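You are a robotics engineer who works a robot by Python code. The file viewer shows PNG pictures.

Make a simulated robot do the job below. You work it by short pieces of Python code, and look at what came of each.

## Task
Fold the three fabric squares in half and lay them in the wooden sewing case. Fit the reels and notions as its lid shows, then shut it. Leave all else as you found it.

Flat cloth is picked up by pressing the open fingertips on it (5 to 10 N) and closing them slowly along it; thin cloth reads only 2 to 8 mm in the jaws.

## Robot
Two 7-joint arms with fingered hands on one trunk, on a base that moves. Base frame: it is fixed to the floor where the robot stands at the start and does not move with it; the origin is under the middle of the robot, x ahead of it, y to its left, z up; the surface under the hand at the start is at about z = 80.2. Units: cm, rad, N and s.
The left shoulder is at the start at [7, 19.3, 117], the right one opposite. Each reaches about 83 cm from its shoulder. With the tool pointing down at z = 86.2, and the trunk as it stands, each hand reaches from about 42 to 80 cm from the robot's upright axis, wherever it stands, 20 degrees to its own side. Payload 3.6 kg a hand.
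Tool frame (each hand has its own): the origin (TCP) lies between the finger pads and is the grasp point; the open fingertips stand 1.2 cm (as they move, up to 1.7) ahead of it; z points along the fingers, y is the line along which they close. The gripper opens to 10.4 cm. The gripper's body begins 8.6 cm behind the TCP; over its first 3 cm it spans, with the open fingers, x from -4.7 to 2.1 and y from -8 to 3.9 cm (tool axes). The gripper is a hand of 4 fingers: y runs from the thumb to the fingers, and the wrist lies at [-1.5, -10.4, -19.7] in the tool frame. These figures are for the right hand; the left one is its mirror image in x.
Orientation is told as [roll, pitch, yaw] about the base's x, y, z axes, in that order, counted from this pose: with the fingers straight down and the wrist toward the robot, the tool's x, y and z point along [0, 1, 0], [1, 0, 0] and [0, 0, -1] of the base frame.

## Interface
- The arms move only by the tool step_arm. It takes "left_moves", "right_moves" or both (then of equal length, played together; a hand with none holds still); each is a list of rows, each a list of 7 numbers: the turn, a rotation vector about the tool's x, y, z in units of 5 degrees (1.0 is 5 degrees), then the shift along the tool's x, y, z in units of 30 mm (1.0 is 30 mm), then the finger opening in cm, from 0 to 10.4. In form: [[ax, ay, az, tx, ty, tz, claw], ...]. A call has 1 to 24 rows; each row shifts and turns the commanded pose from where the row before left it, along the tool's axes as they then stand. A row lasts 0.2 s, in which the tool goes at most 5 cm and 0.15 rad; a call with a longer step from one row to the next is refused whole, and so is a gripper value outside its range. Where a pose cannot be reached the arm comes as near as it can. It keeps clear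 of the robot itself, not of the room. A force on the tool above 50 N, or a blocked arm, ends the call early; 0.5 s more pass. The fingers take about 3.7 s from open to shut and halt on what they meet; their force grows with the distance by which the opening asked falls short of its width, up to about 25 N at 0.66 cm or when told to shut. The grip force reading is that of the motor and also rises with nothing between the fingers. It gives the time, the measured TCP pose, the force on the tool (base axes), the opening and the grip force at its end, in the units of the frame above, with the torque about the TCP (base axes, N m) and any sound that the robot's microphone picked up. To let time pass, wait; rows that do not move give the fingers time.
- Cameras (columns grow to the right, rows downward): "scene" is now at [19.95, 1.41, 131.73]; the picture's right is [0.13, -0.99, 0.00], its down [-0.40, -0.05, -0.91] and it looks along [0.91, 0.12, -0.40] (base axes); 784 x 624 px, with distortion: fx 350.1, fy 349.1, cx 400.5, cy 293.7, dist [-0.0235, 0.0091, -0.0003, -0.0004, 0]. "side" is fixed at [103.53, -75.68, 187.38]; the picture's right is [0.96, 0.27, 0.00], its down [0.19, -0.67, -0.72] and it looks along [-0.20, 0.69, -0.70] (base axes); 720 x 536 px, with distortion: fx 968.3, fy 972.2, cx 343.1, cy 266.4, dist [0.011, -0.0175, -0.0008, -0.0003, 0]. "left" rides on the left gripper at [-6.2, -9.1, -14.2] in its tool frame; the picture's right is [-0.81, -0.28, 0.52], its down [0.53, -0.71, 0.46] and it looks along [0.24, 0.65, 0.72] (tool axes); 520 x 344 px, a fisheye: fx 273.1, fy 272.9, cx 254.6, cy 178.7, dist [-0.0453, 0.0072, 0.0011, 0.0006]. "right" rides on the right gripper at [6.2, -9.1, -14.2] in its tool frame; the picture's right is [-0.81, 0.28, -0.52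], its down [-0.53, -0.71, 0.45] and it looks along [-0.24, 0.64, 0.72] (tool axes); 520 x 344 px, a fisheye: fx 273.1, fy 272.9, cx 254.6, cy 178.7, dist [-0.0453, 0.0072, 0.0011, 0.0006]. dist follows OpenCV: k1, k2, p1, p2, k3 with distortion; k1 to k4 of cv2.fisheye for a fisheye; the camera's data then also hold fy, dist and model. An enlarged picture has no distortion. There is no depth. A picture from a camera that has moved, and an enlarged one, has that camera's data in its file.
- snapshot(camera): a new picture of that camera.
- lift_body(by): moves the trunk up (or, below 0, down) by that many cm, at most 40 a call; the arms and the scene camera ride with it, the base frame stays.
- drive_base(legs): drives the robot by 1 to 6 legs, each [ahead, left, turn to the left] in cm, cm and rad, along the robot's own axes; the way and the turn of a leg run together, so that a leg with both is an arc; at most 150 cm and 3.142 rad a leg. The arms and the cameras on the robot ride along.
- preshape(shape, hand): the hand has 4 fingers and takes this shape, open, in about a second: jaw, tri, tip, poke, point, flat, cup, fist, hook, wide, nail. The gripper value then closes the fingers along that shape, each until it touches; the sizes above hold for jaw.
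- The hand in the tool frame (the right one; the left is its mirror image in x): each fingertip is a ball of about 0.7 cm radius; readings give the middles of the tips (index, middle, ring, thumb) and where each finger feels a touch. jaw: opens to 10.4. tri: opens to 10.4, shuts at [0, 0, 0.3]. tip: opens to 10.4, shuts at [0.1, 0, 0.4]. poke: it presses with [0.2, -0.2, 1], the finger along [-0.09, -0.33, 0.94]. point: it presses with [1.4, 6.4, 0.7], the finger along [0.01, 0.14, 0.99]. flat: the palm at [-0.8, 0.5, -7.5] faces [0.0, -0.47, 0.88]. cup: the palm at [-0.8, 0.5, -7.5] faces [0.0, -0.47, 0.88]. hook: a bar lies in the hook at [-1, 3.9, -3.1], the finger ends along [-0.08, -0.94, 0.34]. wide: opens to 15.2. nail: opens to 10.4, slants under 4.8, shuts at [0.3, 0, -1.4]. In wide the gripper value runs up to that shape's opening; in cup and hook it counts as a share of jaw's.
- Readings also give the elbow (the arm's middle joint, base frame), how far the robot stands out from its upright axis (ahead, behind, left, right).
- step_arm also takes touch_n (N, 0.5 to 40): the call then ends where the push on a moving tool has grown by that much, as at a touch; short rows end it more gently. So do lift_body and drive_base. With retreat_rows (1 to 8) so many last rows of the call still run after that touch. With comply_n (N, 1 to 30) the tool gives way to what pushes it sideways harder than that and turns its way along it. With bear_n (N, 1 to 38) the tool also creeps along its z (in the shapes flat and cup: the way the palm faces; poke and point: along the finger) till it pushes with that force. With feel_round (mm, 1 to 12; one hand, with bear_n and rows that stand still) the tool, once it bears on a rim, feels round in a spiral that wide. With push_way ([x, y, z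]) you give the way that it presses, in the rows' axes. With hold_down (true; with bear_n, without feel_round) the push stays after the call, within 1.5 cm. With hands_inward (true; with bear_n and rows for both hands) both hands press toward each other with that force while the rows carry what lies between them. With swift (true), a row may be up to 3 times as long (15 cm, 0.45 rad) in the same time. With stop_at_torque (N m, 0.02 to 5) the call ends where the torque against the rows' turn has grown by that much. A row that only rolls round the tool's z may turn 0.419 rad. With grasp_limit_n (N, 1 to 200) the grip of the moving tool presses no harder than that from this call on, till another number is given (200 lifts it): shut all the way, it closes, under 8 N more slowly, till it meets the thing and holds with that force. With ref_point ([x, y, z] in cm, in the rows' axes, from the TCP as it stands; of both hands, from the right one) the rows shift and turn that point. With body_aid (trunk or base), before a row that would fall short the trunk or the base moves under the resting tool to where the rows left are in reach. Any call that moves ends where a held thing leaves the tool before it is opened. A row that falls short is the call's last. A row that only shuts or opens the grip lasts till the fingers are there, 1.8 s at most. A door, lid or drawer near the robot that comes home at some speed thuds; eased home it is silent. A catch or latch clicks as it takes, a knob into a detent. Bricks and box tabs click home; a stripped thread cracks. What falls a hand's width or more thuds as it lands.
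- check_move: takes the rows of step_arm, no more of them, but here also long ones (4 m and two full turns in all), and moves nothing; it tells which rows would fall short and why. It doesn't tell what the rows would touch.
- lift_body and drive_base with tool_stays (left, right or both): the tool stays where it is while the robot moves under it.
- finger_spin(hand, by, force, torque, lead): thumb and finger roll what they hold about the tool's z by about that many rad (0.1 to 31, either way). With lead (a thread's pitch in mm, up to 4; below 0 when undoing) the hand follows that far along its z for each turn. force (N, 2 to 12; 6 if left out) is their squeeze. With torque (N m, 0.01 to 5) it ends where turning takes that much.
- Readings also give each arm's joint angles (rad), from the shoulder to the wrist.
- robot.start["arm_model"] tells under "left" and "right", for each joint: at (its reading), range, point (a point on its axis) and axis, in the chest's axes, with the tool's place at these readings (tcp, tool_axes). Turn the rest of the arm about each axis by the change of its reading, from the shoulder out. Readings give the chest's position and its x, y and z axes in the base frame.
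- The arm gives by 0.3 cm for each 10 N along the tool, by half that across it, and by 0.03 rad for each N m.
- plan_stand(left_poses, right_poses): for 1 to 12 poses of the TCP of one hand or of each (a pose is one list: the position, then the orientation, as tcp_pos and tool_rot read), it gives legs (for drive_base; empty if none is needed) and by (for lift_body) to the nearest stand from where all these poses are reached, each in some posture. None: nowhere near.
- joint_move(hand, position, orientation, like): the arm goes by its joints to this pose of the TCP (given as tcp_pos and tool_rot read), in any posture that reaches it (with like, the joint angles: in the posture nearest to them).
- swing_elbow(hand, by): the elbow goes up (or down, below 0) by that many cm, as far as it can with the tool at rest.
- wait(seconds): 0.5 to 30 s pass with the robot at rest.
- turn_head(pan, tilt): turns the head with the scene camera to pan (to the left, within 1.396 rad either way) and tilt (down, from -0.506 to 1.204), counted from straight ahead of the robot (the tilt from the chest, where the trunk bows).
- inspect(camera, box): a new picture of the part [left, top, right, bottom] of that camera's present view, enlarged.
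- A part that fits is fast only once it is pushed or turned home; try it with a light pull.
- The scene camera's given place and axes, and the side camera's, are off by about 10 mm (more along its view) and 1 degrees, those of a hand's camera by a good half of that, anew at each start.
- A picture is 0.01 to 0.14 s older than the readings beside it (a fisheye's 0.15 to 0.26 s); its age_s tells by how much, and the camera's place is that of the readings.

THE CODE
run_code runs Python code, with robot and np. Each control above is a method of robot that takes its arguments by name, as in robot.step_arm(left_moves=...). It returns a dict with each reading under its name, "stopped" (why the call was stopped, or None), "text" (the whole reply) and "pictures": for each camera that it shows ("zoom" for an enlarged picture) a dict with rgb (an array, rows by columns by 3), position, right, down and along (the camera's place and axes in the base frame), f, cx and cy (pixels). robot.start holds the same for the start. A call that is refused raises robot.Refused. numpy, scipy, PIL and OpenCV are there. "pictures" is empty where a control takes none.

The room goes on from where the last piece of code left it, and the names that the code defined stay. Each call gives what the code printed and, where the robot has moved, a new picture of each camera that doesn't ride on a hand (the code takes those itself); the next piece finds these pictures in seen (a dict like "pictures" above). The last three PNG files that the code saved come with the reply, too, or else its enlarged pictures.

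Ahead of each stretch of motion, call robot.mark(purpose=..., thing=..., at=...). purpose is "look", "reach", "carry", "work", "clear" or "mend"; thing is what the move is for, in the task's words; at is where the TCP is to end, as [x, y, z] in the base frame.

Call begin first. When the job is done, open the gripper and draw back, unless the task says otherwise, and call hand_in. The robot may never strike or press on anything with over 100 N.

Request:
begin()

```text
The code runs in /workdir/runs/start0.
time_s: 0.0
left_tcp_pos: [61.22, 19.27, 108.5]
left_tool_rot: [-0.002, -0.002, 0.003]
left_wrist_force: [0.0, 0.0, 0.0]
left_ft_torque: [0.0, 0.0, 0.0]
left_grip_width: 10.35
left_grip_force: 0.1
left_shape: jaw
left_fingertips: [[-0.65, 5.78, 0.36], [1.2, 5.94, 0.38], [2.81, 6.05, -0.08], [0.03, -5.87, 0.21]]
left_joint angles: [1.541, 0.211, -0.168, 1.644, 0.284, -2.004, 0.199]
left_elbow: [35.0, 25.3, 104.3]
right_tcp_pos: [51.97, -13.26, 108.39]
right_tool_rot: [0.0, 0.0, -0.003]
right_wrist_force: [0.0, 0.0, 0.0]
right_ft_torque: [0.0, 0.0, 0.0]
right_grip_width: 10.38
right_grip_force: 0.1
right_shape: jaw
right_fingertips: [[0.57, 5.87, 0.27], [-1.03, 5.89, 0.44], [-2.8, 5.88, 0.0], [-0.01, -5.95, 0.2]]
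right_joint angles: [2.005, 0.778, -1.122, 2.035, -2.037, 1.71, -2.028]
right_elbow: [31.1, -39.3, 116.9]
trunk travel left (down, up): [-40.3, 13.3]
robot x, y, heading: [-0.14, 0.28, 0.002]
stands out: [69.0, 26.0, 31.0, 46.0]
chest position: [5.23, 0.0, 117.94]
chest axes: [[0.883, 0.0, -0.4694], [0.0, 1.0, 0.0], [0.4694, 0.0, 0.883]]
head pan, tilt: [0.133, 0.415]
at 0 s; pictures: scene, side
```

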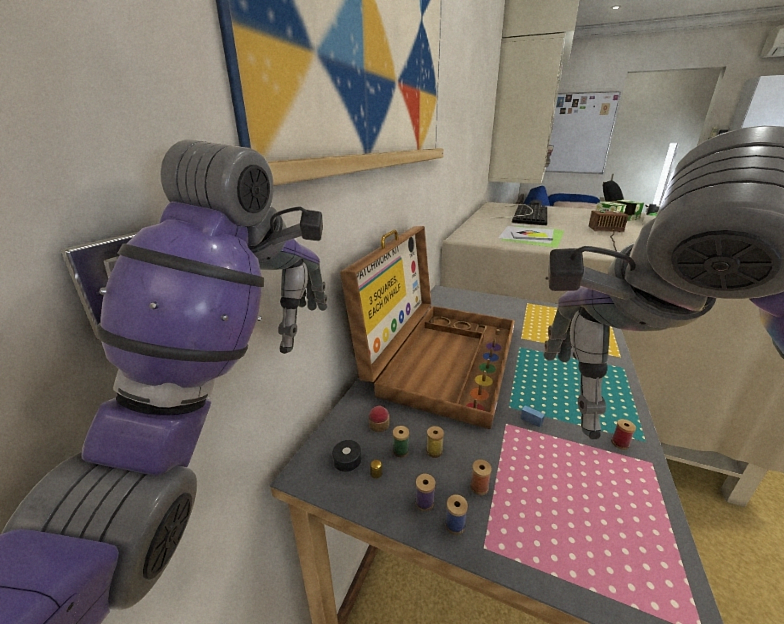

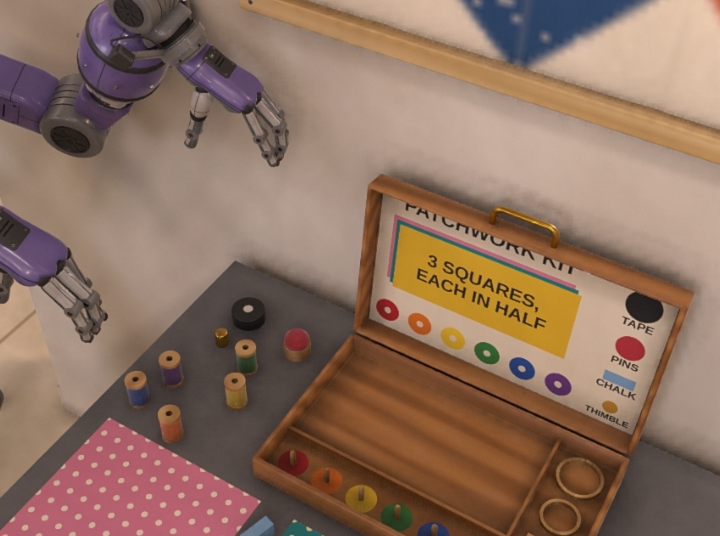

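```python
import numpy as np, cv2
from PIL import Image
print(robot.start.keys())
for k,v in robot.start['pictures'].items():
    print(k,{a:b for a,b in v.items() if a!='rgb'})
print(robot.start['arm_model'])
r=robot.inspect(camera='scene',box=[320,220,560,440])
Image.fromarray(r['pictures']['zoom']['rgb']).save('a.png')
print({a:b for a,b in r['pictures']['zoom'].items() if a!='rgb'})
r=robot.inspect(camera='side',box=[340,160,720,460])
Image.fromarray(r['pictures']['zoom']['rgb']).save('b.png')
r=robot.inspect(camera='side',box=[100,270,340,460])
Image.fromarray(r['pictures']['zoom']['rgb']).save('c.png')
```

```text
dict_keys(['stopped', 'text', 'time_s', 'left_tcp_pos', 'left_tool_rot', 'left_wrist_force', 'left_ft_torque', 'left_grip_width', 'left_grip_force', 'left_shape', 'left_fingertips', 'left_joint angles', 'left_elbow', 'right_tcp_pos', 'right_tool_rot', 'right_wrist_force', 'right_ft_torque', 'right_grip_width', 'right_grip_force', 'right_shape', 'right_fingertips', 'right_joint angles', 'right_elbow', 'trunk travel left (down, up)', 'robot x, y, heading', 'stands out', 'chest position', 'chest axes', 'head pan, tilt', 'pictures', 'arm_model'])
scene {'position': array([ 19.95,   1.41, 131.73]), 'right': array([ 0.1326, -0.9912,  0.    ]), 'down': array([-0.4006, -0.0536, -0.9147]), 'along': array([ 0.9066,  0.1213, -0.4042]), 'f': 350.1, 'cx': 400.5, 'cy': 293.7, 'fy': 349.1, 'dist': array([-0.0235,  0.0091, -0.0003, -0.0004,  0.    ]), 'model': 'radial', 'age_s': 0.048}
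right {'position': array([ 42.97,  -6.96, 122.55]), 'right': array([ 0.2736, -0.8114,  0.5165]), 'down': array([-0.7151, -0.5307, -0.4549]), 'along': array([ 0.6432, -0.2449, -0.7254]), 'f': 273.1, 'cx': 254.6, 'cy': 178.7, 'fy': 272.9, 'dist': array([-0.0453,  0.0072,  0.0011,  0.0006]), 'model': 'fisheye', 'age_s': 0.241}
left {'position': array([ 52.11,  13.04, 122.69]), 'right': array([-0.271 , -0.812 , -0.5168]), 'down': array([-0.7143,  0.5295, -0.4574]), 'along': array([ 0.6451,  0.2452, -0.7237]), 'f': 273.1, 'cx': 254.6, 'cy': 178.7, 'fy': 272.9, 'dist': array([-0.0453,  0.0072,  0.0011,  0.0006]), 'model': 'fisheye', 'age_s': 0.237}
side {'position': array([103.53, -75.68, 187.38]), 'right': array([0.9623, 0.2721, 0.    ]), 'down': array([ 0.1898, -0.6712, -0.7165]), 'along': array([-0.195 ,  0.6895, -0.6976]), 'f': 968.3, 'cx': 343.1, 'cy': 266.4, 'fy': 972.2, 'dist': array([ 0.011 , -0.0175, -0.0008, -0.0003,  0.    ]), 'model': 'radial', 'age_s': 0.021}
{'left': {'at': [1.5406, 0.21031, -0.16685, 1.64323, 0.28414, -2.00399, 0.19984], 'range': [[-1.15192, 2.96706], [-0.40143, 2.56563], [-2.56563, 2.56563], [0.03491, 2.51327], [-2.86234, 2.86234], [-2.00713, 2.00713], [-3.00197, 3.00197]], 'point': [[2.0, 12.46, 0.0], [2.0, 19.26, 0.0], [11.15, 21.22, -0.28], [32.69, 25.3, 1.95], [35.48, 24.24, 11.14], [35.36, 20.77, 30.41], [40.35, 20.78, 28.1]], 'axis': [[0.0, -1.0, 0.0], [0.0302, 0.0, 0.9995], [-0.9775, -0.2088, 0.0296], [0.2008, -0.9644, -0.1722], [0.0064, 0.1771, -0.9842], [-0.0819, -0.9808, -0.177], [-0.9072, -0.0001, 0.4206]], 'slides': [False, False, False, False, False, False, False], 'tcp': [53.87, 19.27, 17.95], 'tool_axes': [[-0.0016, 1.0, -0.0031], [0.8819, 0.0029, 0.4714], [0.4714, -0.002, -0.8819]]}, 'right': {'at': [2.00451, 0.77859, -1.12242,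 2.03436, -2.0368, 1.71007, -2.02772], 'range': [[-1.15192, 2.96706], [-0.40143, 2.56563], [-2.56563, 2.56563], [0.03491, 2.51327], [-2.86234, 2.86234], [-2.00713, 2.00713], [-3.00197, 3.00197]], 'point': [[2.0, -12.46, 0.0], [2.0, -19.26, 0.0], [8.05, -25.83, 2.8], [23.3, -39.3, 11.26], [26.06, -32.11, 17.1], [27.27, -14.73, 26.03], [32.26, -14.74, 23.7]], 'axis': [[0.0, -1.0, 0.0], [0.4203, 0.0, -0.9074], [0.646, -0.7023, 0.2992], [-0.655, -0.3086, 0.6897], [0.0618, 0.8879, 0.456], [-0.3785, 0.4436, -0.8124], [0.906, -0.0021, -0.4232]], 'slides': [False, False, False, False, False, False, False], 'tcp': [45.75, -13.26, 13.51], 'tool_axes': [[0.003, 1.0, 0.0014], [0.8833, -0.0033, 0.4689], [0.4689, -0.0002, -0.8833]]}}
{'position': array([ 19.95,   1.41, 131.73]), 'right': array([ 0.1326, -0.9912,  0.    ]), 'down': array([-0.4006, -0.0536, -0.9147]), 'along': array([ 0.9066,  0.1213, -0.4042]), 'f': 992.0, 'cx': 278.5, 'cy': 210.3, 'age_s': 0.048}
at 0 s; pictures: a.png, b.png, c.png
```

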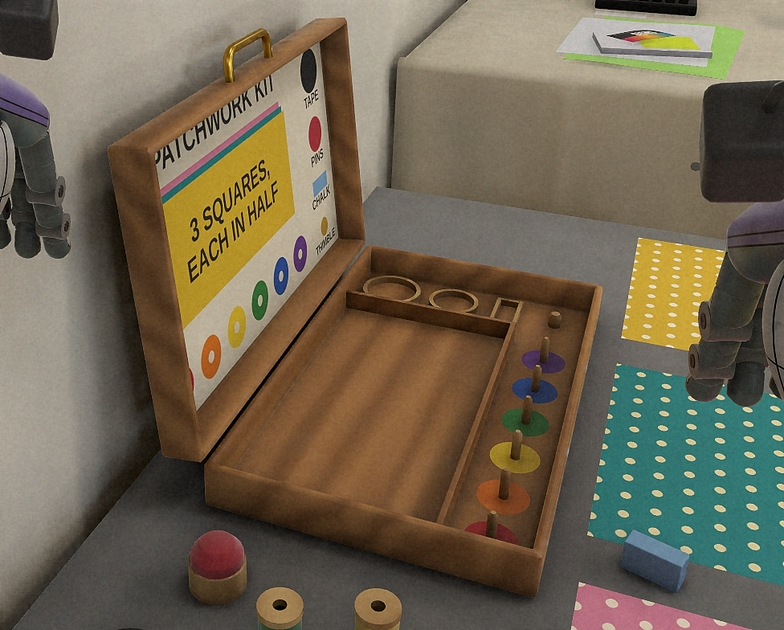

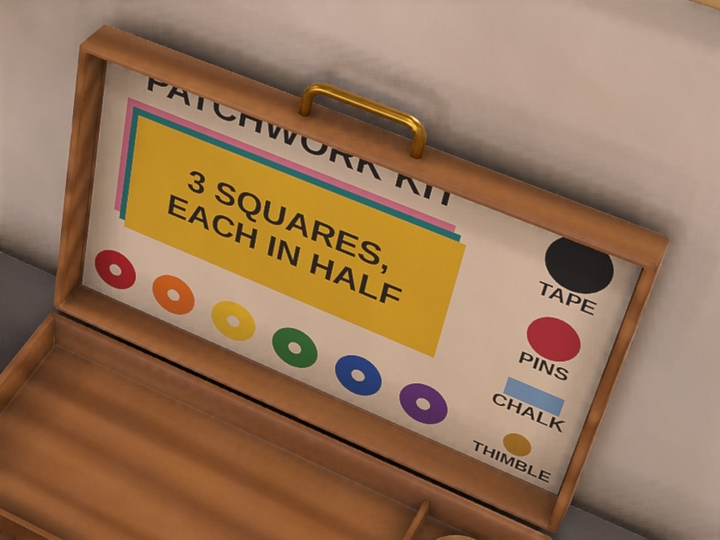

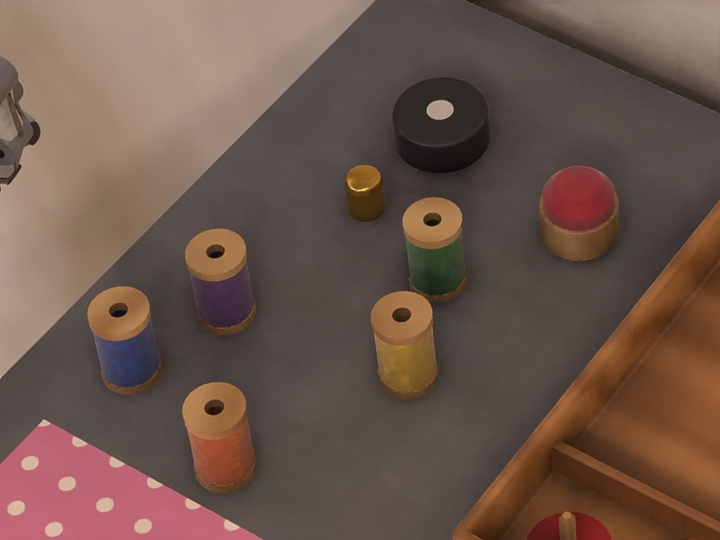

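```python
from scipy.spatial.transform import Rotation as Rot
def camR(c): 
    R=np.array([c['right'],c['down'],c['along']],float)
    return R
def Kof(c): return np.array([[c['f'],0,c['cx']],[0,c.get('fy',c['f']),c['cy']],[0,0,1.]])
def proj(c,P):
    P=np.asarray(P,float).reshape(-1,3)
    Q=(P-c['position'])@camR(c).T
    m=c.get('model',None); 
    x=Q[:,0]/Q[:,2]; y=Q[:,1]/Q[:,2]
    if m=='fisheye':
        k=c['dist']; r=np.hypot(Q[:,0],Q[:,1]); th=np.arctan2(r,Q[:,2])
        td=th*(1+k[0]*th**2+k[1]*th**4+k[2]*th**6+k[3]*th**8)
        x=Q[:,0]/np.maximum(r,1e-9)*td; y=Q[:,1]/np.maximum(r,1e-9)*td
    elif m=='radial':
        k1,k2,p1,p2,k3=c['dist']; r2=x*x+y*y; s=1+k1*r2+k2*r2**2+k3*r2**3
        x,y=x*s+2*p1*x*y+p2*(r2+2*x*x), y*s+p1*(r2+2*y*y)+2*p2*x*y
    uv=np.stack([c['f']*x+c['cx'],c.get('fy',c['f'])*y+c['cy']],1)
    if m!='fisheye': uv[Q[:,2]<=0]=-1e4
    return uv
def ray(c,uv):
    uv=np.asarray(uv,float).reshape(-1,1,2); m=c.get('model',None)
    if m=='fisheye': n=cv2.fisheye.undistortPoints(uv,Kof(c),np.array(c['dist'],float))
    elif m=='radial': n=cv2.undistortPoints(uv,Kof(c),np.array(c['dist'],float))
    else: n=cv2.undistortPoints(uv,Kof(c),None)
    n=n.reshape(-1,2); d=np.c_[n,np.ones(len(n))]@camR(c)
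    return d/np.linalg.norm(d,axis=1)[:,None]
def hit(c,uv,z):
    d=ray(c,uv); t=(z-c['position'][2])/d[:,2]
    return c['position']+d*t[:,None]
def tri(cs,uvs):
    A=np.zeros((3,3));b=np.zeros(3); L=[]
    for c,uv in zip(cs,uvs):
        d=ray(c,uv)[0]; M=np.eye(3)-np.outer(d,d); A+=M; b+=M@c['position']; L.append((M,c['position']))
    p=np.linalg.solve(A,b)
    return p,[round(float(np.linalg.norm(M@(p-o))),2) for M,o in L]
def ortho(c,x0,x1,y0,y1,z,s=8,grid=10):
    # image right = +x, image up = +y
    xs=np.arange(x0,x1,1/s); ys=np.arange(y1,y0,-1/s)
    X,Y=np.meshgrid(xs,ys); uv=proj(c,np.stack([X.ravel(),Y.ravel(),np.full(X.size,z)],1))
    im=cv2.remap(c['rgb'],uv[:,0].reshape(X.shape).astype('f4'),uv[:,1].reshape(X.shape).astype('f4'),cv2.INTER_CUBIC)
    im=im.copy()
    if grid:
        ov=im.copy()
        for gx in np.arange(np.ceil(x0/grid)*grid,x1,grid):
            u=int(round((gx-x0)*s)); cv2.line(ov,(u,0),(u,im.shape[0]),(255,255,255),1); cv2.putText(im,'%g'%gx,(u+2,12),0,0.4,(255,255,0),1); cv2.putText(ov,'%g'%gx,(u+2,12),0,0.4,(255,255,0),1)
        for gy in np.arange(np.ceil(y0/grid)*grid,y1,grid):
            v=int(round((y1-gy)*s)); cv2.line(ov,(0,v),(im.shape[1],v),(255,255,255),1); cv2.putText(im,'%g'%gy,(2,v-2),0,0.4,(255,255,0),1); cv2.putText(ov,'%g'%gy,(2,v-2),0,0.4,(255,255,0),1)
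        im=cv2.addWeighted(im,0.7,ov,0.3,0)
    return im
def save(im,n): Image.fromarray(im).save(n)
S0=robot.start['pictures']
save(ortho(S0['scene'],30,170,-70,50,80.2,7),'a.png')
save(ortho(S0['side'],30,170,-70,50,80.2,7),'b.png')
save(np.hstack([S0['left']['rgb'],S0['right']['rgb']]),'c.png')
```

```text
at 0 s; pictures: a.png, b.png, c.png
```

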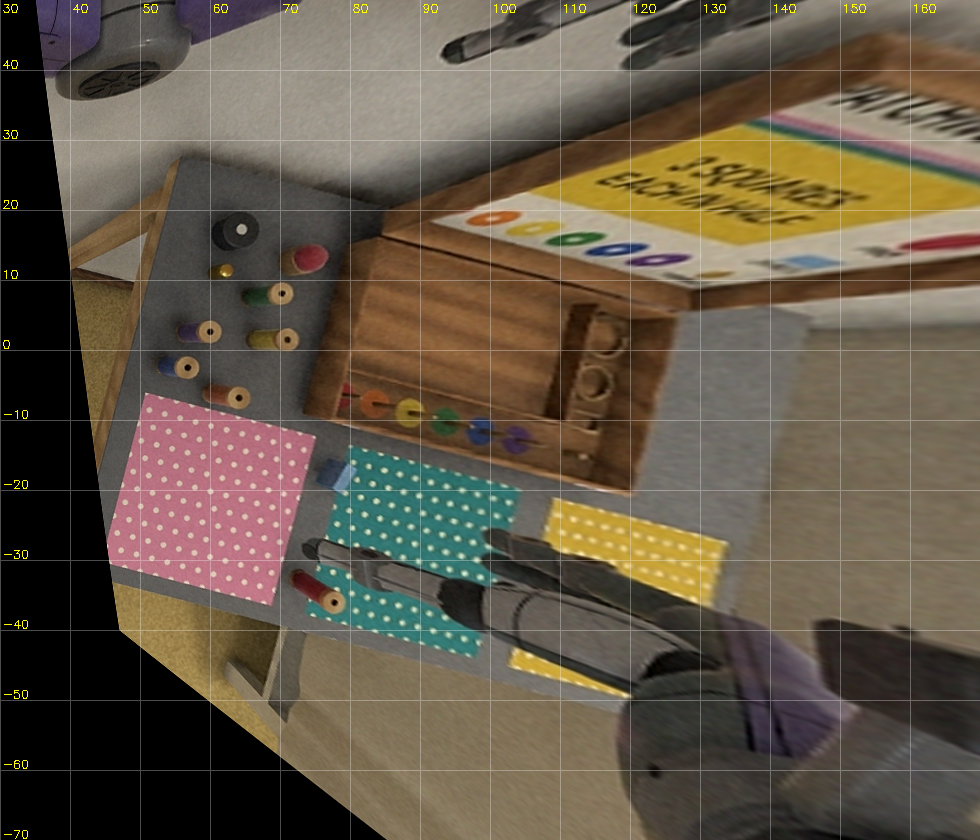

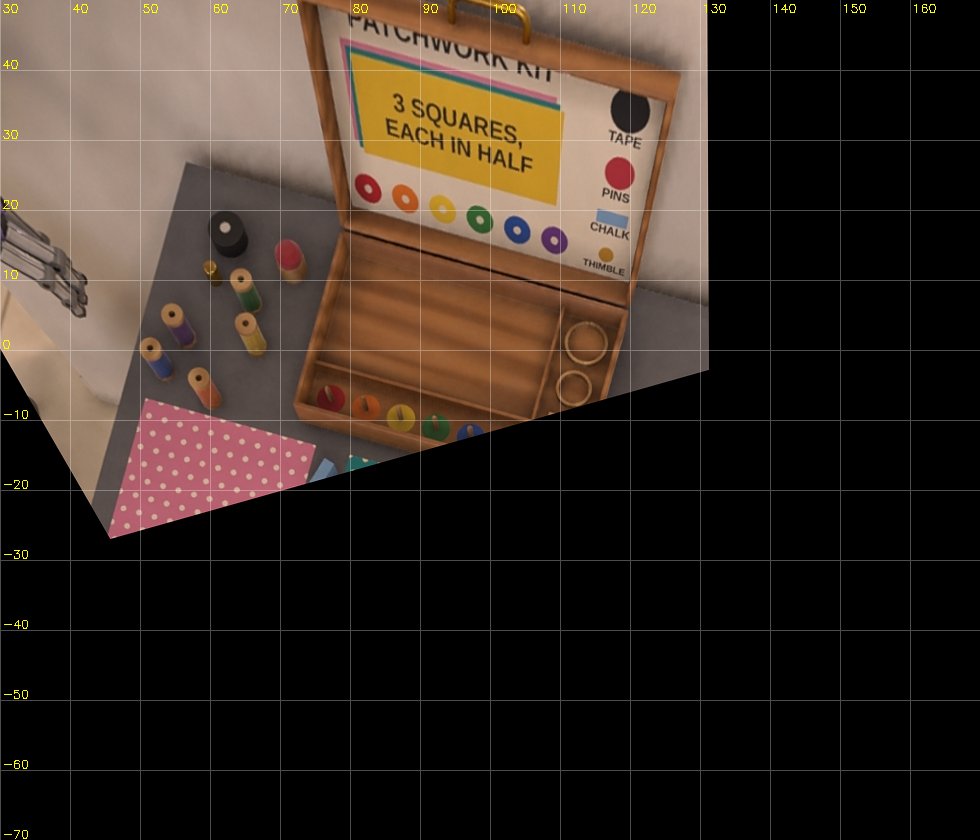

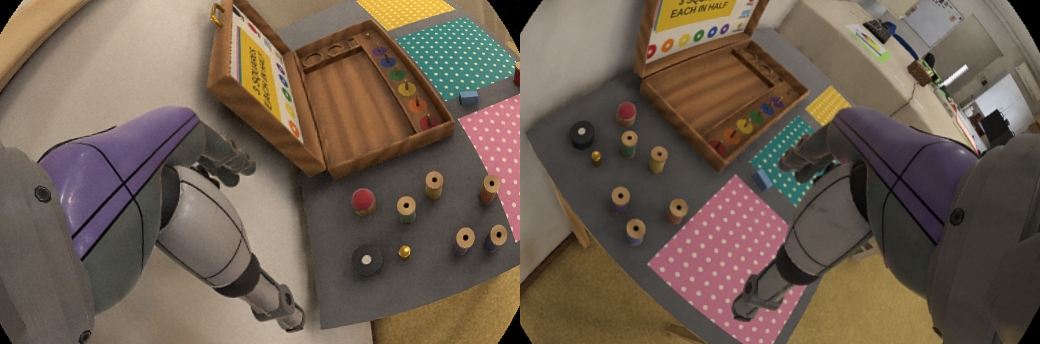

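```python
robot.mark(purpose='look',thing='floor in front of the table',at=[51.97,-13.26,108.39])
r=robot.turn_head(pan=-0.95,tilt=0.45)
print(r['text'])
r=robot.snapshot(camera='scene'); S1=r['pictures']['scene']
save(ortho(S1,-100,250,-250,50,0,3,grid=50),'a.png')
```

```text
time_s: 1.7
left_tcp_pos: [61.22, 19.27, 108.5]
left_tool_rot: [-0.002, -0.002, 0.003]
left_wrist_force: [0.0, -0.1, -0.1]
left_ft_torque: [0.01, -0.01, 0.01]
left_grip_width: 10.35
left_grip_force: 0.1
left_shape: jaw
left_fingertips: [[-0.65, 5.78, 0.36], [1.2, 5.94, 0.38], [2.81, 6.05, -0.08], [0.03, -5.87, 0.21]]
left_joint angles: [1.541, 0.211, -0.168, 1.642, 0.284, -2.004, 0.201]
left_elbow: [35.0, 25.3, 104.3]
right_tcp_pos: [51.97, -13.26, 108.39]
right_tool_rot: [0.0, 0.0, -0.003]
right_wrist_force: [0.0, 0.1, -0.1]
right_ft_torque: [-0.02, -0.01, -0.01]
right_grip_width: 10.38
right_grip_force: 0.1
right_shape: jaw
right_fingertips: [[0.57, 5.87, 0.27], [-1.03, 5.89, 0.44], [-2.8, 5.88, 0.0], [-0.01, -5.95, 0.2]]
right_joint angles: [2.005, 0.778, -1.122, 2.035, -2.037, 1.71, -2.028]
right_elbow: [31.1, -39.3, 116.9]
trunk travel left (down, up): [-40.3, 13.3]
robot x, y, heading: [-0.14, 0.28, 0.002]
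stands out: [69.0, 26.0, 31.0, 46.0]
chest position: [5.23, 0.0, 117.94]
chest axes: [[0.883, 0.0, -0.4694], [0.0, 1.0, 0.0], [0.4694, 0.0, 0.883]]
head pan, tilt: [-0.951, 0.449]
at 2 s; pictures: scene, side, a.png
```

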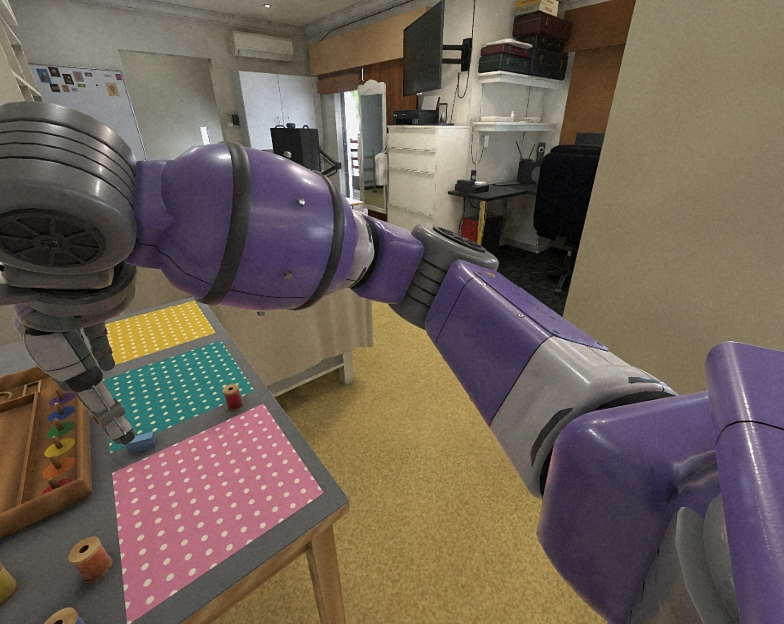

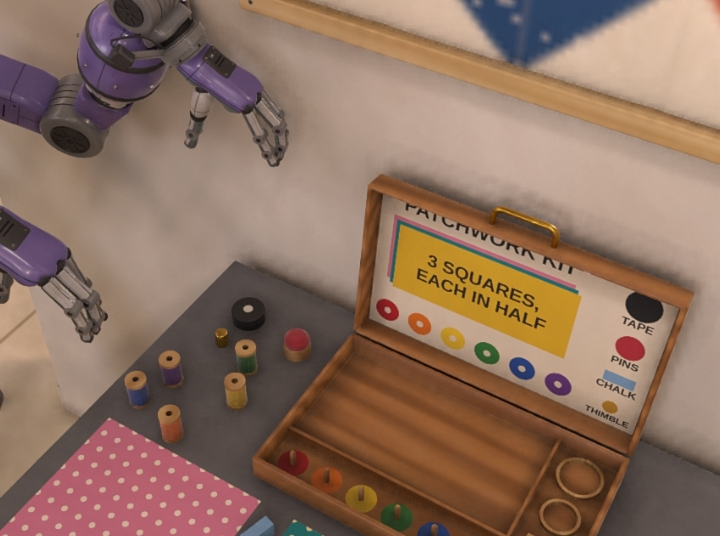

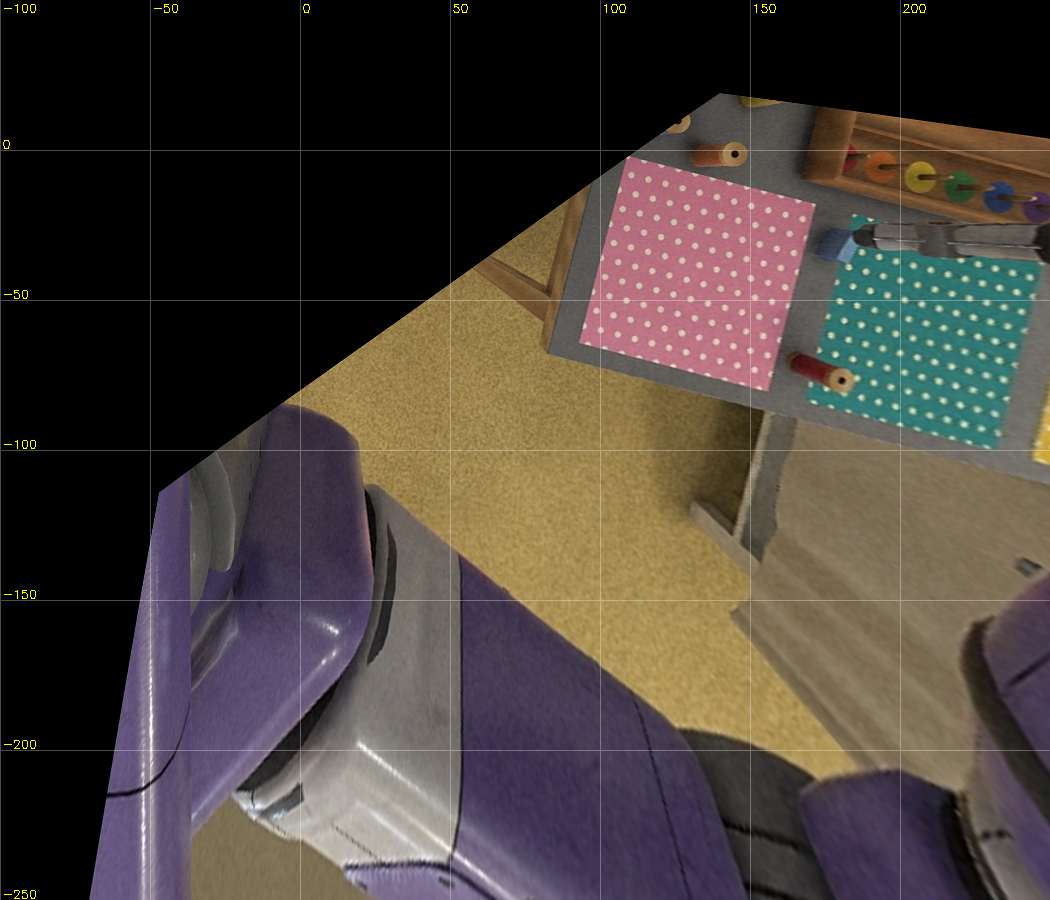

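```python
def zoom(cam,box,name=None):
    z=robot.inspect(camera=cam,box=[int(b) for b in box])['pictures']['zoom']
    if name: save(z['rgb'],name)
    return z
Z1=zoom('scene',[90,330,290,490],'a.png')
Z2=zoom('left',[290,20,470,180],'b.png')
Z3=zoom('side',[240,400,500,536],'c.png')
print({a:b for a,b in Z2.items() if a!='rgb'})
```

```text
{'position': array([ 52.11,  13.04, 122.69]), 'right': array([-0.271 , -0.812 , -0.5168]), 'down': array([-0.7144,  0.5295, -0.4574]), 'along': array([ 0.6451,  0.2453, -0.7237]), 'f': 442.9, 'cx': -57.9, 'cy': 471.3, 'age_s': 0.23}
at 2 s; pictures: a.png, b.png, c.png
```

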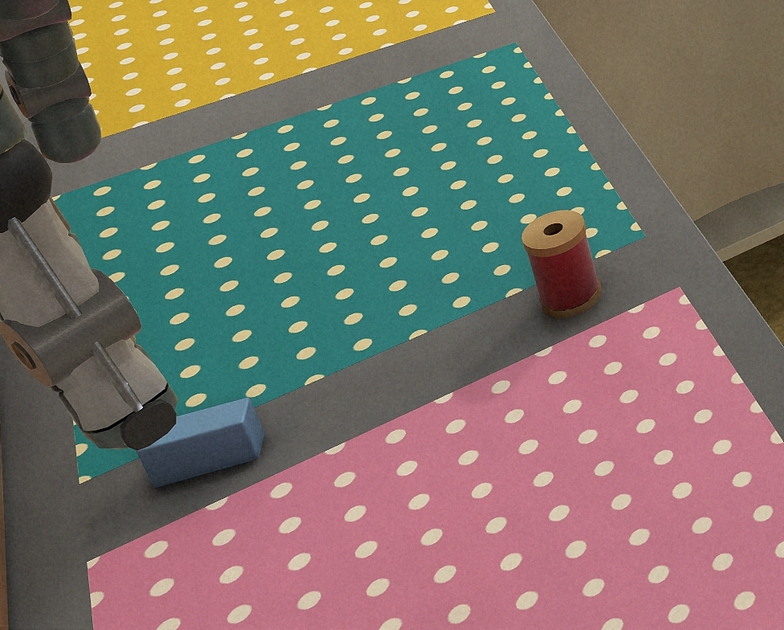

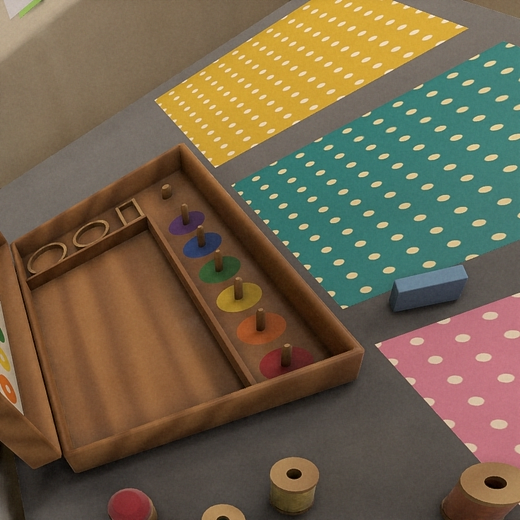

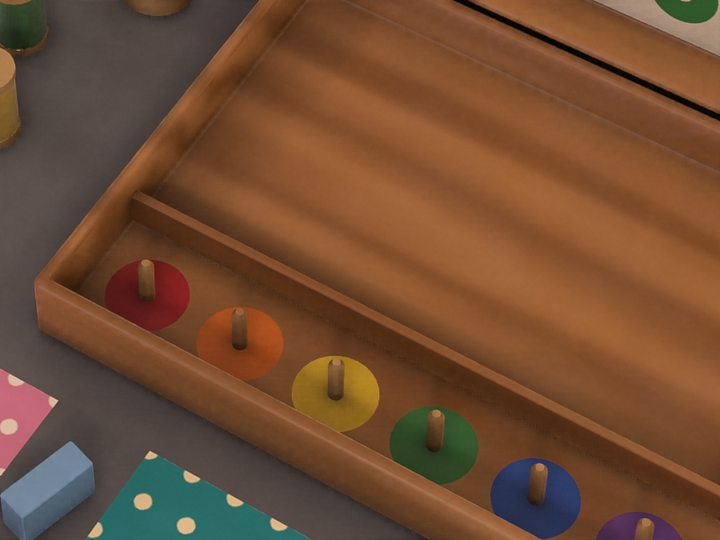

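```python
ZL1=zoom('left',[335,150,515,300],'a.png')
ZR1=zoom('right',[30,85,200,255],'b.png')
ZR2=zoom('right',[110,0,300,190],'c.png')
ZS1=zoom('side',[100,270,340,460])
ZS2=zoom('side',[340,160,720,460])
ZS3=Z3; ZL2=Z2; ZC1=Z1
ZS4=zoom('side',[480,400,660,536])
```

```text
at 2 s; pictures: a.png, b.png, c.png
```

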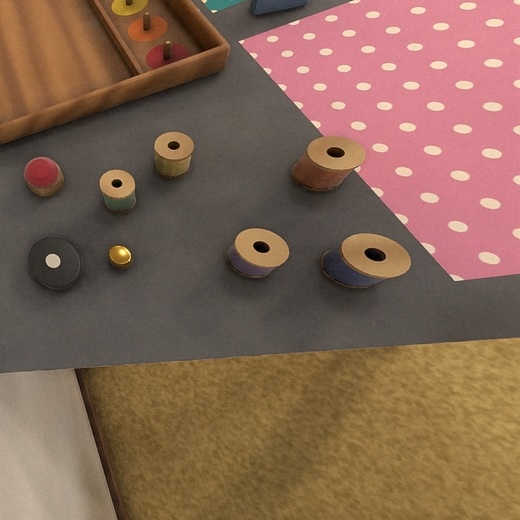

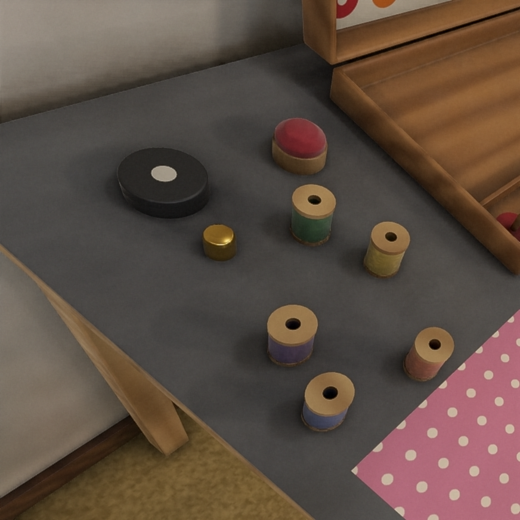

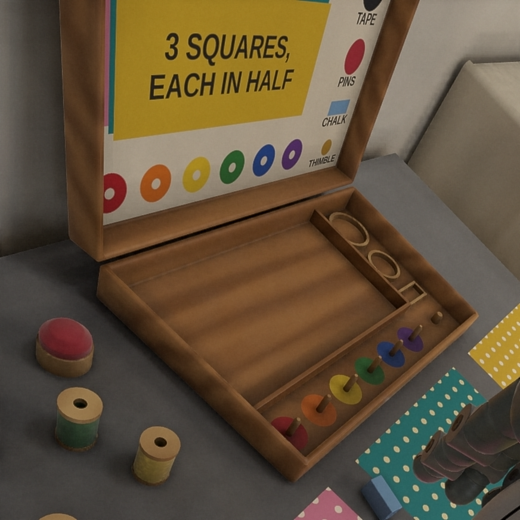

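```python
from scipy.optimize import least_squares
TH=np.radians(-14.3)
def corr(c,e):
    # e: 3 rot (rad, camera axes), 3 trans (cm, camera axes)
    R=camR(c); 
    # re-orthonormalise
    U_,_,V_=np.linalg.svd(R); R=U_@V_
    R2=Rot.from_rotvec(e[:3]).as_matrix().T@R
    d=dict(c); d['right'],d['down'],d['along']=R2; d['position']=np.array(c['position'])+np.array(e[3:6])@R
    return d
def refine_dark(c,uv,rad=7,bright=False):
    g=cv2.GaussianBlur(c['rgb'].astype('f4').sum(2),(0,0),0.8)
    if bright: g=-g
    u,v=uv
    for _ in range(3):
        yy,xx=np.mgrid[:g.shape[0],:g.shape[1]]
        m=(xx-u)**2+(yy-v)**2<=rad**2
        lo,hi=np.percentile(g[m],5),np.percentile(g[m],90)
        w=np.clip((lo+0.75*(hi-lo)-g)/(0.2*(hi-lo)),0,1)*m
        u,v=(w*xx).sum()/w.sum(),(w*yy).sum()/w.sum()
    return (u,v)
OBS=[]  # (camname, cam, point, uv, sigma)
def add(cn,c,d,sig=1.0,stand=0):
    for k,uv in d.items(): OBS.append((cn,c,k,np.array(uv,float),sig,stand))
add('left',ZL1,dict(green=(117,183),yellow=(174,145),orange=(335,152),purple=(260,246),blue=(374,254),tape=(52.5,261),pBL=(456,280),pBR=(238,41),cFL=(228,44),pegR=(167,43),pegO=(147,16)))
add('right',ZR1,dict(green=(314,200),yellow=(390.5,236),orange=(434.5,344),purple=(293,324),blue=(331,393),tape=(163,173),pBL=(352,470)))
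add('right',ZR2,dict(green=(80,404),yellow=(160,442),pBR=(328,487),tBL=(356,460),tBR=(454,367),yBL=(468,353),cFL=(309,463),cFR=(477,313),pegR=(299,419),pegO=(328,395),pegY=(356,374),pegG=(379,357),pegB=(402,340),pegP=(421,325)))
add('side',ZS1,dict(green=(432,219),yellow=(401,315),orange=(214,407),purple=(215,251),blue=(118,310),tape=(440,109.5),pBL=(44,420)),1.5)
add('side',ZS3,dict(pBR=(58,401),tBL=(150,451),cFL=(36,283),pegR=(146,263),pegO=(239,311),pegY=(336,362),pegG=(436,413),pegB=(539,467),pegP=(645,522)),1.5)
add('left',ZL2,dict(yBR=(155,100),yBL=(217,167),yFL=(468,28),tBR=(232,185),tBL=(343,309),pBR=(376,345),cFL=(364,349),cFR=(181,144),pegR=(287,346),pegO=(262,311),pegY=(240,279),pegG=(220,252),pegB=(201,227),pegP=(185,206),yellow=(294,474),orange=(495,482)))
add('scene',ZC1,dict(pBR=(87,561),pFR=(680,287),tBL=(79,484),tFL=(644,237),tFR=(518,43),yFL=(495,12),red=(553,229)),1.5)
add('scene',S0['scene'],dict(pBL=(485,547),pBR=(505,424),pFR=(653,463),tBL=(510,406),tBR=(518,348),tFL=(645,441),yBR=(526,303),yBL=(522,338),green=(401,431),yellow=(435,431),orange=(481,465),purple=(425,480),blue=(457,500),red=(625,424),tape=(346,451)),1.0)
add('scene',S1,dict(pFL=(322,494),pFR=(264,404),tFR=(221,341),yFR=(194,302),yFL=(215,333)),1.0)
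CN=['scene','side','left','right']
def BA(OBS,P0=None,verbose=True):
    names=sorted(set(o[2] for o in OBS))
    P={}
    for n in names:
        oo=[o for o in OBS if o[2]==n]
        P[n]=P0[n] if P0 and n in P0 else hit(oo[0][1],oo[0][3],82)[0]
    ns=max(o[5] for o in OBS)
    x0=np.r_[np.zeros(24),80.3,np.zeros(3*ns),np.concatenate([P[n] for n in names])]
    o0=25+3*ns
    groups={}
    for o in OBS: groups.setdefault(id(o[1]),[]).append(o)
    idx={n:i for i,n in enumerate(names)}
    def f(x,det=False):
        E={n:x[6*i:6*i+6] for i,n in enumerate(CN)}; Pts=x[o0:].reshape(-1,3); res=[]; D=[]
        for g in groups.values():
            c=corr(g[0][1],E[g[0][0]]); Q=Pts[[idx[o[2]] for o in g]]
            s=g[0][5]
            if s>0:
                dx,dy,dt=x[25+3*(s-1):28+3*(s-1)]
                Q=(Q-[90,-20,0])@Rot.from_rotvec([0,0,dt]).as_matrix().T+[90+dx,-20+dy,0]
            e=(proj(c,Q)-np.array([o[3] for o in g]))
            res.append((e/np.array([o[4] for o in g])[:,None]).ravel())
            D+= [(o[0],o[2],np.round(ee,1)) for o,ee in zip(g,e)]
        for n in CN:
            k=1 if n in('scene','side') else 0.6
            res.append(E[n][:3]/(0.012*k)); res.append(E[n][3:]/(np.array([0.7,0.7,1.2])*k))
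        res.append([(x[24]-80.3)/0.3])
        res.append(x[25:o0]/np.tile([1,1,0.02],ns))
        res.append([(Pts[idx[n],2]-x[24])/0.03 for n in names if len(n)==3 and n[0] in 'pty' and n[1] in 'BF'])
        zs=[Pts[idx[n],2] for n in ['red','orange','yellow','green','blue','purple'] if n in idx]; res.append((np.array(zs)-np.mean(zs))/0.03)
        zs=[Pts[idx[n],2] for n in names if n.startswith('peg')]; res.append((np.array(zs)-np.mean(zs))/0.03)
        if det: return D
        return np.concatenate([np.ravel(a) for a in res])
    s=least_squares(f,x0,loss='soft_l1',f_scale=2,x_scale='jac')
    x=s.x; E={n:x[6*i:6*i+6] for i,n in enumerate(CN)}; P={n:x[o0:].reshape(-1,3)[idx[n]] for n in names}
    if verbose:
        print('cost',s.cost,'n',len(OBS),'zt',x[24],'stands',np.round(x[25:o0],3))
        for n in CN: print(n,np.round(np.degrees(E[n][:3]),2),np.round(E[n][3:],2))
        print([d for d in f(x,True) if np.abs(d[2]).max()>2.2])
    return E,P,x[24],x[25:o0]
E,P,zt,_=BA(OBS)
d=P['yBR']-P['pBL']; print(np.degrees(np.arctan2(d[1],d[0])))
d=P['pegP']-P['pegR']; print(np.degrees(np.arctan2(d[1],d[0])))
def T(p,th=None):
    th=TH if th is None else th
    p=np.asarray(p,float); return p@Rot.from_rotvec([0,0,th]).as_matrix()
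def B(p,th=None):
    th=TH if th is None else th
    p=np.asarray(p,float); return p@Rot.from_rotvec([0,0,th]).as_matrix().T
for n in P: print(n,np.round(P[n],2),np.round(T(P[n]),2))
```

```text
cost 25.828926787620027 n 91 zt 80.23266857383005 stands []
scene [0.2  0.55 0.11] [0.77 0.29 0.34]
side [-0.08 -0.11 -0.44] [ 0.03 -0.    1.12]
left [ 0.13 -0.34 -0.01] [-0.3  -0.05  0.26]
right [-0.53 -0.19  0.02] [ 0.18  0.   -0.58]
[]
-14.891368544937498
-15.011016676295672
blue [53.95 -3.28 84.81] [53.09 10.15 84.81]
cFL [ 73.31 -10.37  84.21] [73.6   8.06 84.21]
cFR [112.51 -20.52  84.06] [114.1    7.91  84.06]
green [66.1   6.19 84.8 ] [62.52 22.33 84.8 ]
orange [60.55 -7.23 84.81] [60.46  7.95 84.81]
pBL [51.17 -7.22 80.24] [51.37  5.65 80.24]
pBR [ 75.23 -13.59  80.23] [76.26  5.42 80.23]
pFL [ 44.71 -30.86  80.23] [ 50.95 -18.86  80.23]
pFR [ 68.7  -37.69  80.23] [ 75.88 -19.55  80.23]
pegB [ 97.2  -12.85  83.66] [97.36 11.56 83.66]
pegG [ 92.23 -11.51  83.65] [92.22 11.63 83.65]
pegO [82.4  -8.83 83.65] [82.03 11.8  83.65]
pegP [102.08 -14.13  83.66] [102.41  11.52  83.66]
pegR [77.59 -7.56 83.65] [77.05 11.84 83.65]
pegY [ 87.36 -10.23  83.66] [87.18 11.67 83.66]
purple [56.87  1.37 84.81] [54.77 15.38 84.81]
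red [ 72.7  -33.91  84.81] [ 78.82 -14.9   84.81]
tBL [ 80.08 -14.88  80.23] [81.28  5.37 80.23]
tBR [104.24 -21.36  80.23] [106.28   5.04  80.23]
tFL [ 73.69 -38.9   80.23] [ 81.02 -19.49  80.23]
tFR [ 97.79 -45.58  80.23] [106.02 -20.01  80.23]
tape [63.04 15.33 82.31] [57.3  30.43 82.31]
yBL [109.08 -22.75  80.23] [111.32   4.89  80.23]
yBR [133.5  -29.11  80.23] [136.55   4.77  80.23]
yFL [102.89 -46.81  80.23] [111.26 -19.95  80.23]
yFR [126.49 -52.93  80.23] [135.64 -20.05  80.23]
yellow [66.8   0.24 84.8 ] [64.67 16.73 84.8 ]
at 2 s; pictures: none, as the robot has not moved
```

```python
TH=np.radians(-15.0)
for n in P: print(n,np.round(T(P[n]),2))
YAW=np.pi/2+TH
def pose(u,v,z,dyaw=0,roll=0,pitch=0): return list(np.round(B([u,v,z]),2))+[roll,pitch,YAW+dyaw]
def show_stand(r):
    print({k:v for k,v in r.items() if k not in('pictures',)})
for nm,L,R in [('teal',[pose(86,-6.2,80.7),pose(83,30,83),pose(83,10,102)],[pose(102,-6.2,80.7),pose(99,30,83),pose(99,10,102)]),
    ('pink',[pose(56,-6.2,80.7),pose(83,30,83),pose(83,10,102)],[pose(72,-6.2,80.7),pose(99,30,83),pose(99,10,102)]),
    ('small',[pose(57,31,81.5),pose(53,11,84),pose(110,31,83)],[pose(110,31,83)])]:
    try:
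        r=robot.plan_stand(left_poses=L,right_poses=R); print(nm); show_stand(r)
    except Exception as e: print(nm,e)
# room outlines from S1
for uv in [(630,0),(565,310),(346,383),(372,346),(340,624)]:
    print(uv,np.round(T(ray(corr(S1,E['scene']),uv)[0]),3),np.round(T(hit(corr(S1,E['scene']),uv,0)[0]),1))
print(T(S1['position']))
```

```text
blue [52.96 10.8  84.81]
cFL [73.5   8.96 84.21]
cFR [113.99   9.3   84.06]
green [62.24 23.09 84.8 ]
orange [60.36  8.68 84.81]
pBL [51.3   6.27 80.24]
pBR [76.19  6.35 80.23]
pFL [ 51.17 -18.23  80.23]
pFR [ 76.11 -18.62  80.23]
pegB [97.21 12.75 83.66]
pegG [92.07 12.76 83.65]
pegO [81.88 12.8  83.65]
pegP [102.26  12.77  83.66]
pegR [76.9  12.78 83.65]
pegY [87.03 12.73 83.66]
purple [54.58 16.04 84.81]
red [ 79.   -13.94  84.81]
tBL [81.21  6.36 80.23]
tBR [106.21   6.34  80.23]
tFL [ 81.25 -18.5   80.23]
tFR [106.26 -18.71  80.23]
tape [56.92 31.13 82.31]
yBL [111.25   6.25  80.23]
yBR [136.48   6.43  80.23]
yFL [111.5  -18.59  80.23]
yFR [135.87 -18.39  80.23]
yellow [64.46 17.52 84.8 ]
teal
{'stopped': None, 'text': 'legs: [[90.0, -52.5, 0.0], [0.0, 0.0, 1.571]]\nby: 10.0', 'legs': [[90.0, -52.5, 0.0], [0.0, 0.0, 1.571]], 'by': 10.0}
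pink
{'stopped': None, 'text': 'legs: [[82.5, -60.0, 0.0], [0.0, 0.0, 1.571]]\nby: -20.0', 'legs': [[82.5, -60.0, 0.0], [0.0, 0.0, 1.571]], 'by': -20.0}
small
{'stopped': None, 'text': 'legs: [[82.5, -45.0, 0.0], [0.0, 0.0, 1.047]]\nby: 0.0', 'legs': [[82.5, -45.0, 0.0], [0.0, 0.0, 1.047]], 'by': 0.0}
(630, 0) [ 0.37  -0.9    0.232] [-192.2  503.8    0. ]
(565, 310) [ 0.335 -0.84  -0.426] [ 119.9 -263.     0. ]
(346, 383) [ 0.676 -0.375 -0.635] [156.4 -82.3   0. ]
(372, 346) [ 0.683 -0.471 -0.558] [ 177.2 -115.4    0. ]
(340, 624) [ 0.347 -0.131 -0.929] [ 65.8 -23.4   0. ]
[ 17.2434022  -4.2726667 131.38     ]
at 2 s; pictures: scene, side
```

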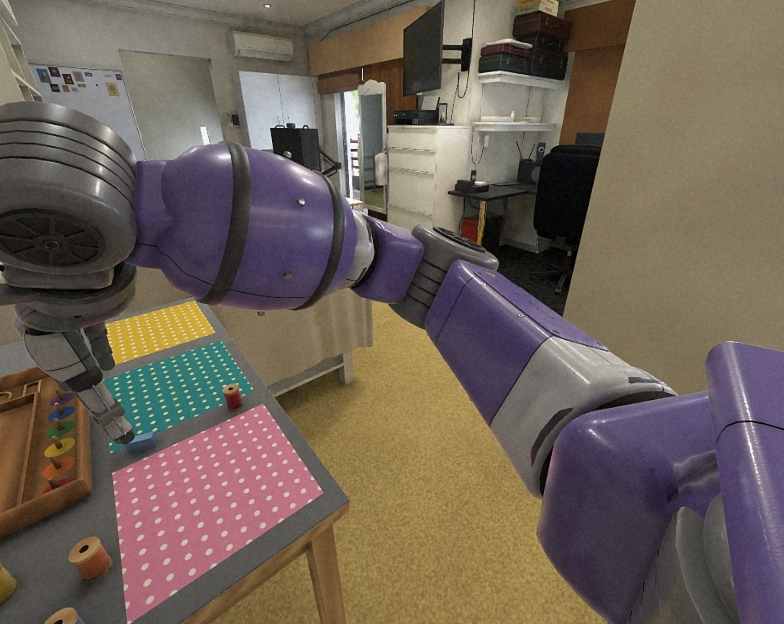

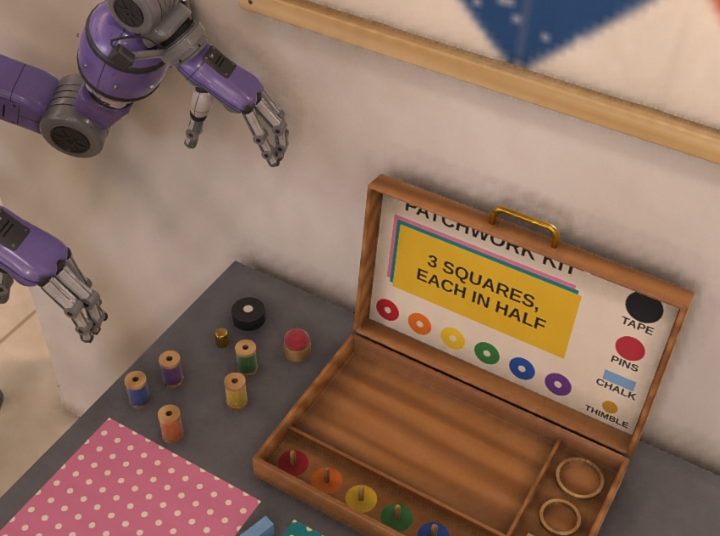

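```python
robot.mark(purpose='look',thing='base and floor beside the table',at=[51.97,-13.26,108.39])
r=robot.turn_head(pan=-0.6,tilt=1.2)
S2=robot.snapshot(camera='scene')['pictures']['scene']
print({a:b for a,b in S2.items() if a!='rgb'})
def tcam(c,cn):
    c=corr(c,E[cn]); d=dict(c)
    for k in('position','right','down','along'): d[k]=T(c[k])
    return d
save(ortho(tcam(S2,'scene'),-60,120,-130,50,0,5,grid=20),'a.png')
```

```text
{'position': array([ 14.5 ,  -3.47, 124.8 ]), 'right': array([-0.5643, -0.8255,  0.    ]), 'down': array([-0.7691,  0.5258, -0.3634]), 'along': array([ 0.3   , -0.2051, -0.9316]), 'f': 350.1, 'cx': 400.5, 'cy': 293.7, 'fy': 349.1, 'dist': array([-0.0235,  0.0091, -0.0003, -0.0004,  0.    ]), 'model': 'radial', 'age_s': 0.046}
at 3 s; pictures: scene, side, a.png
```

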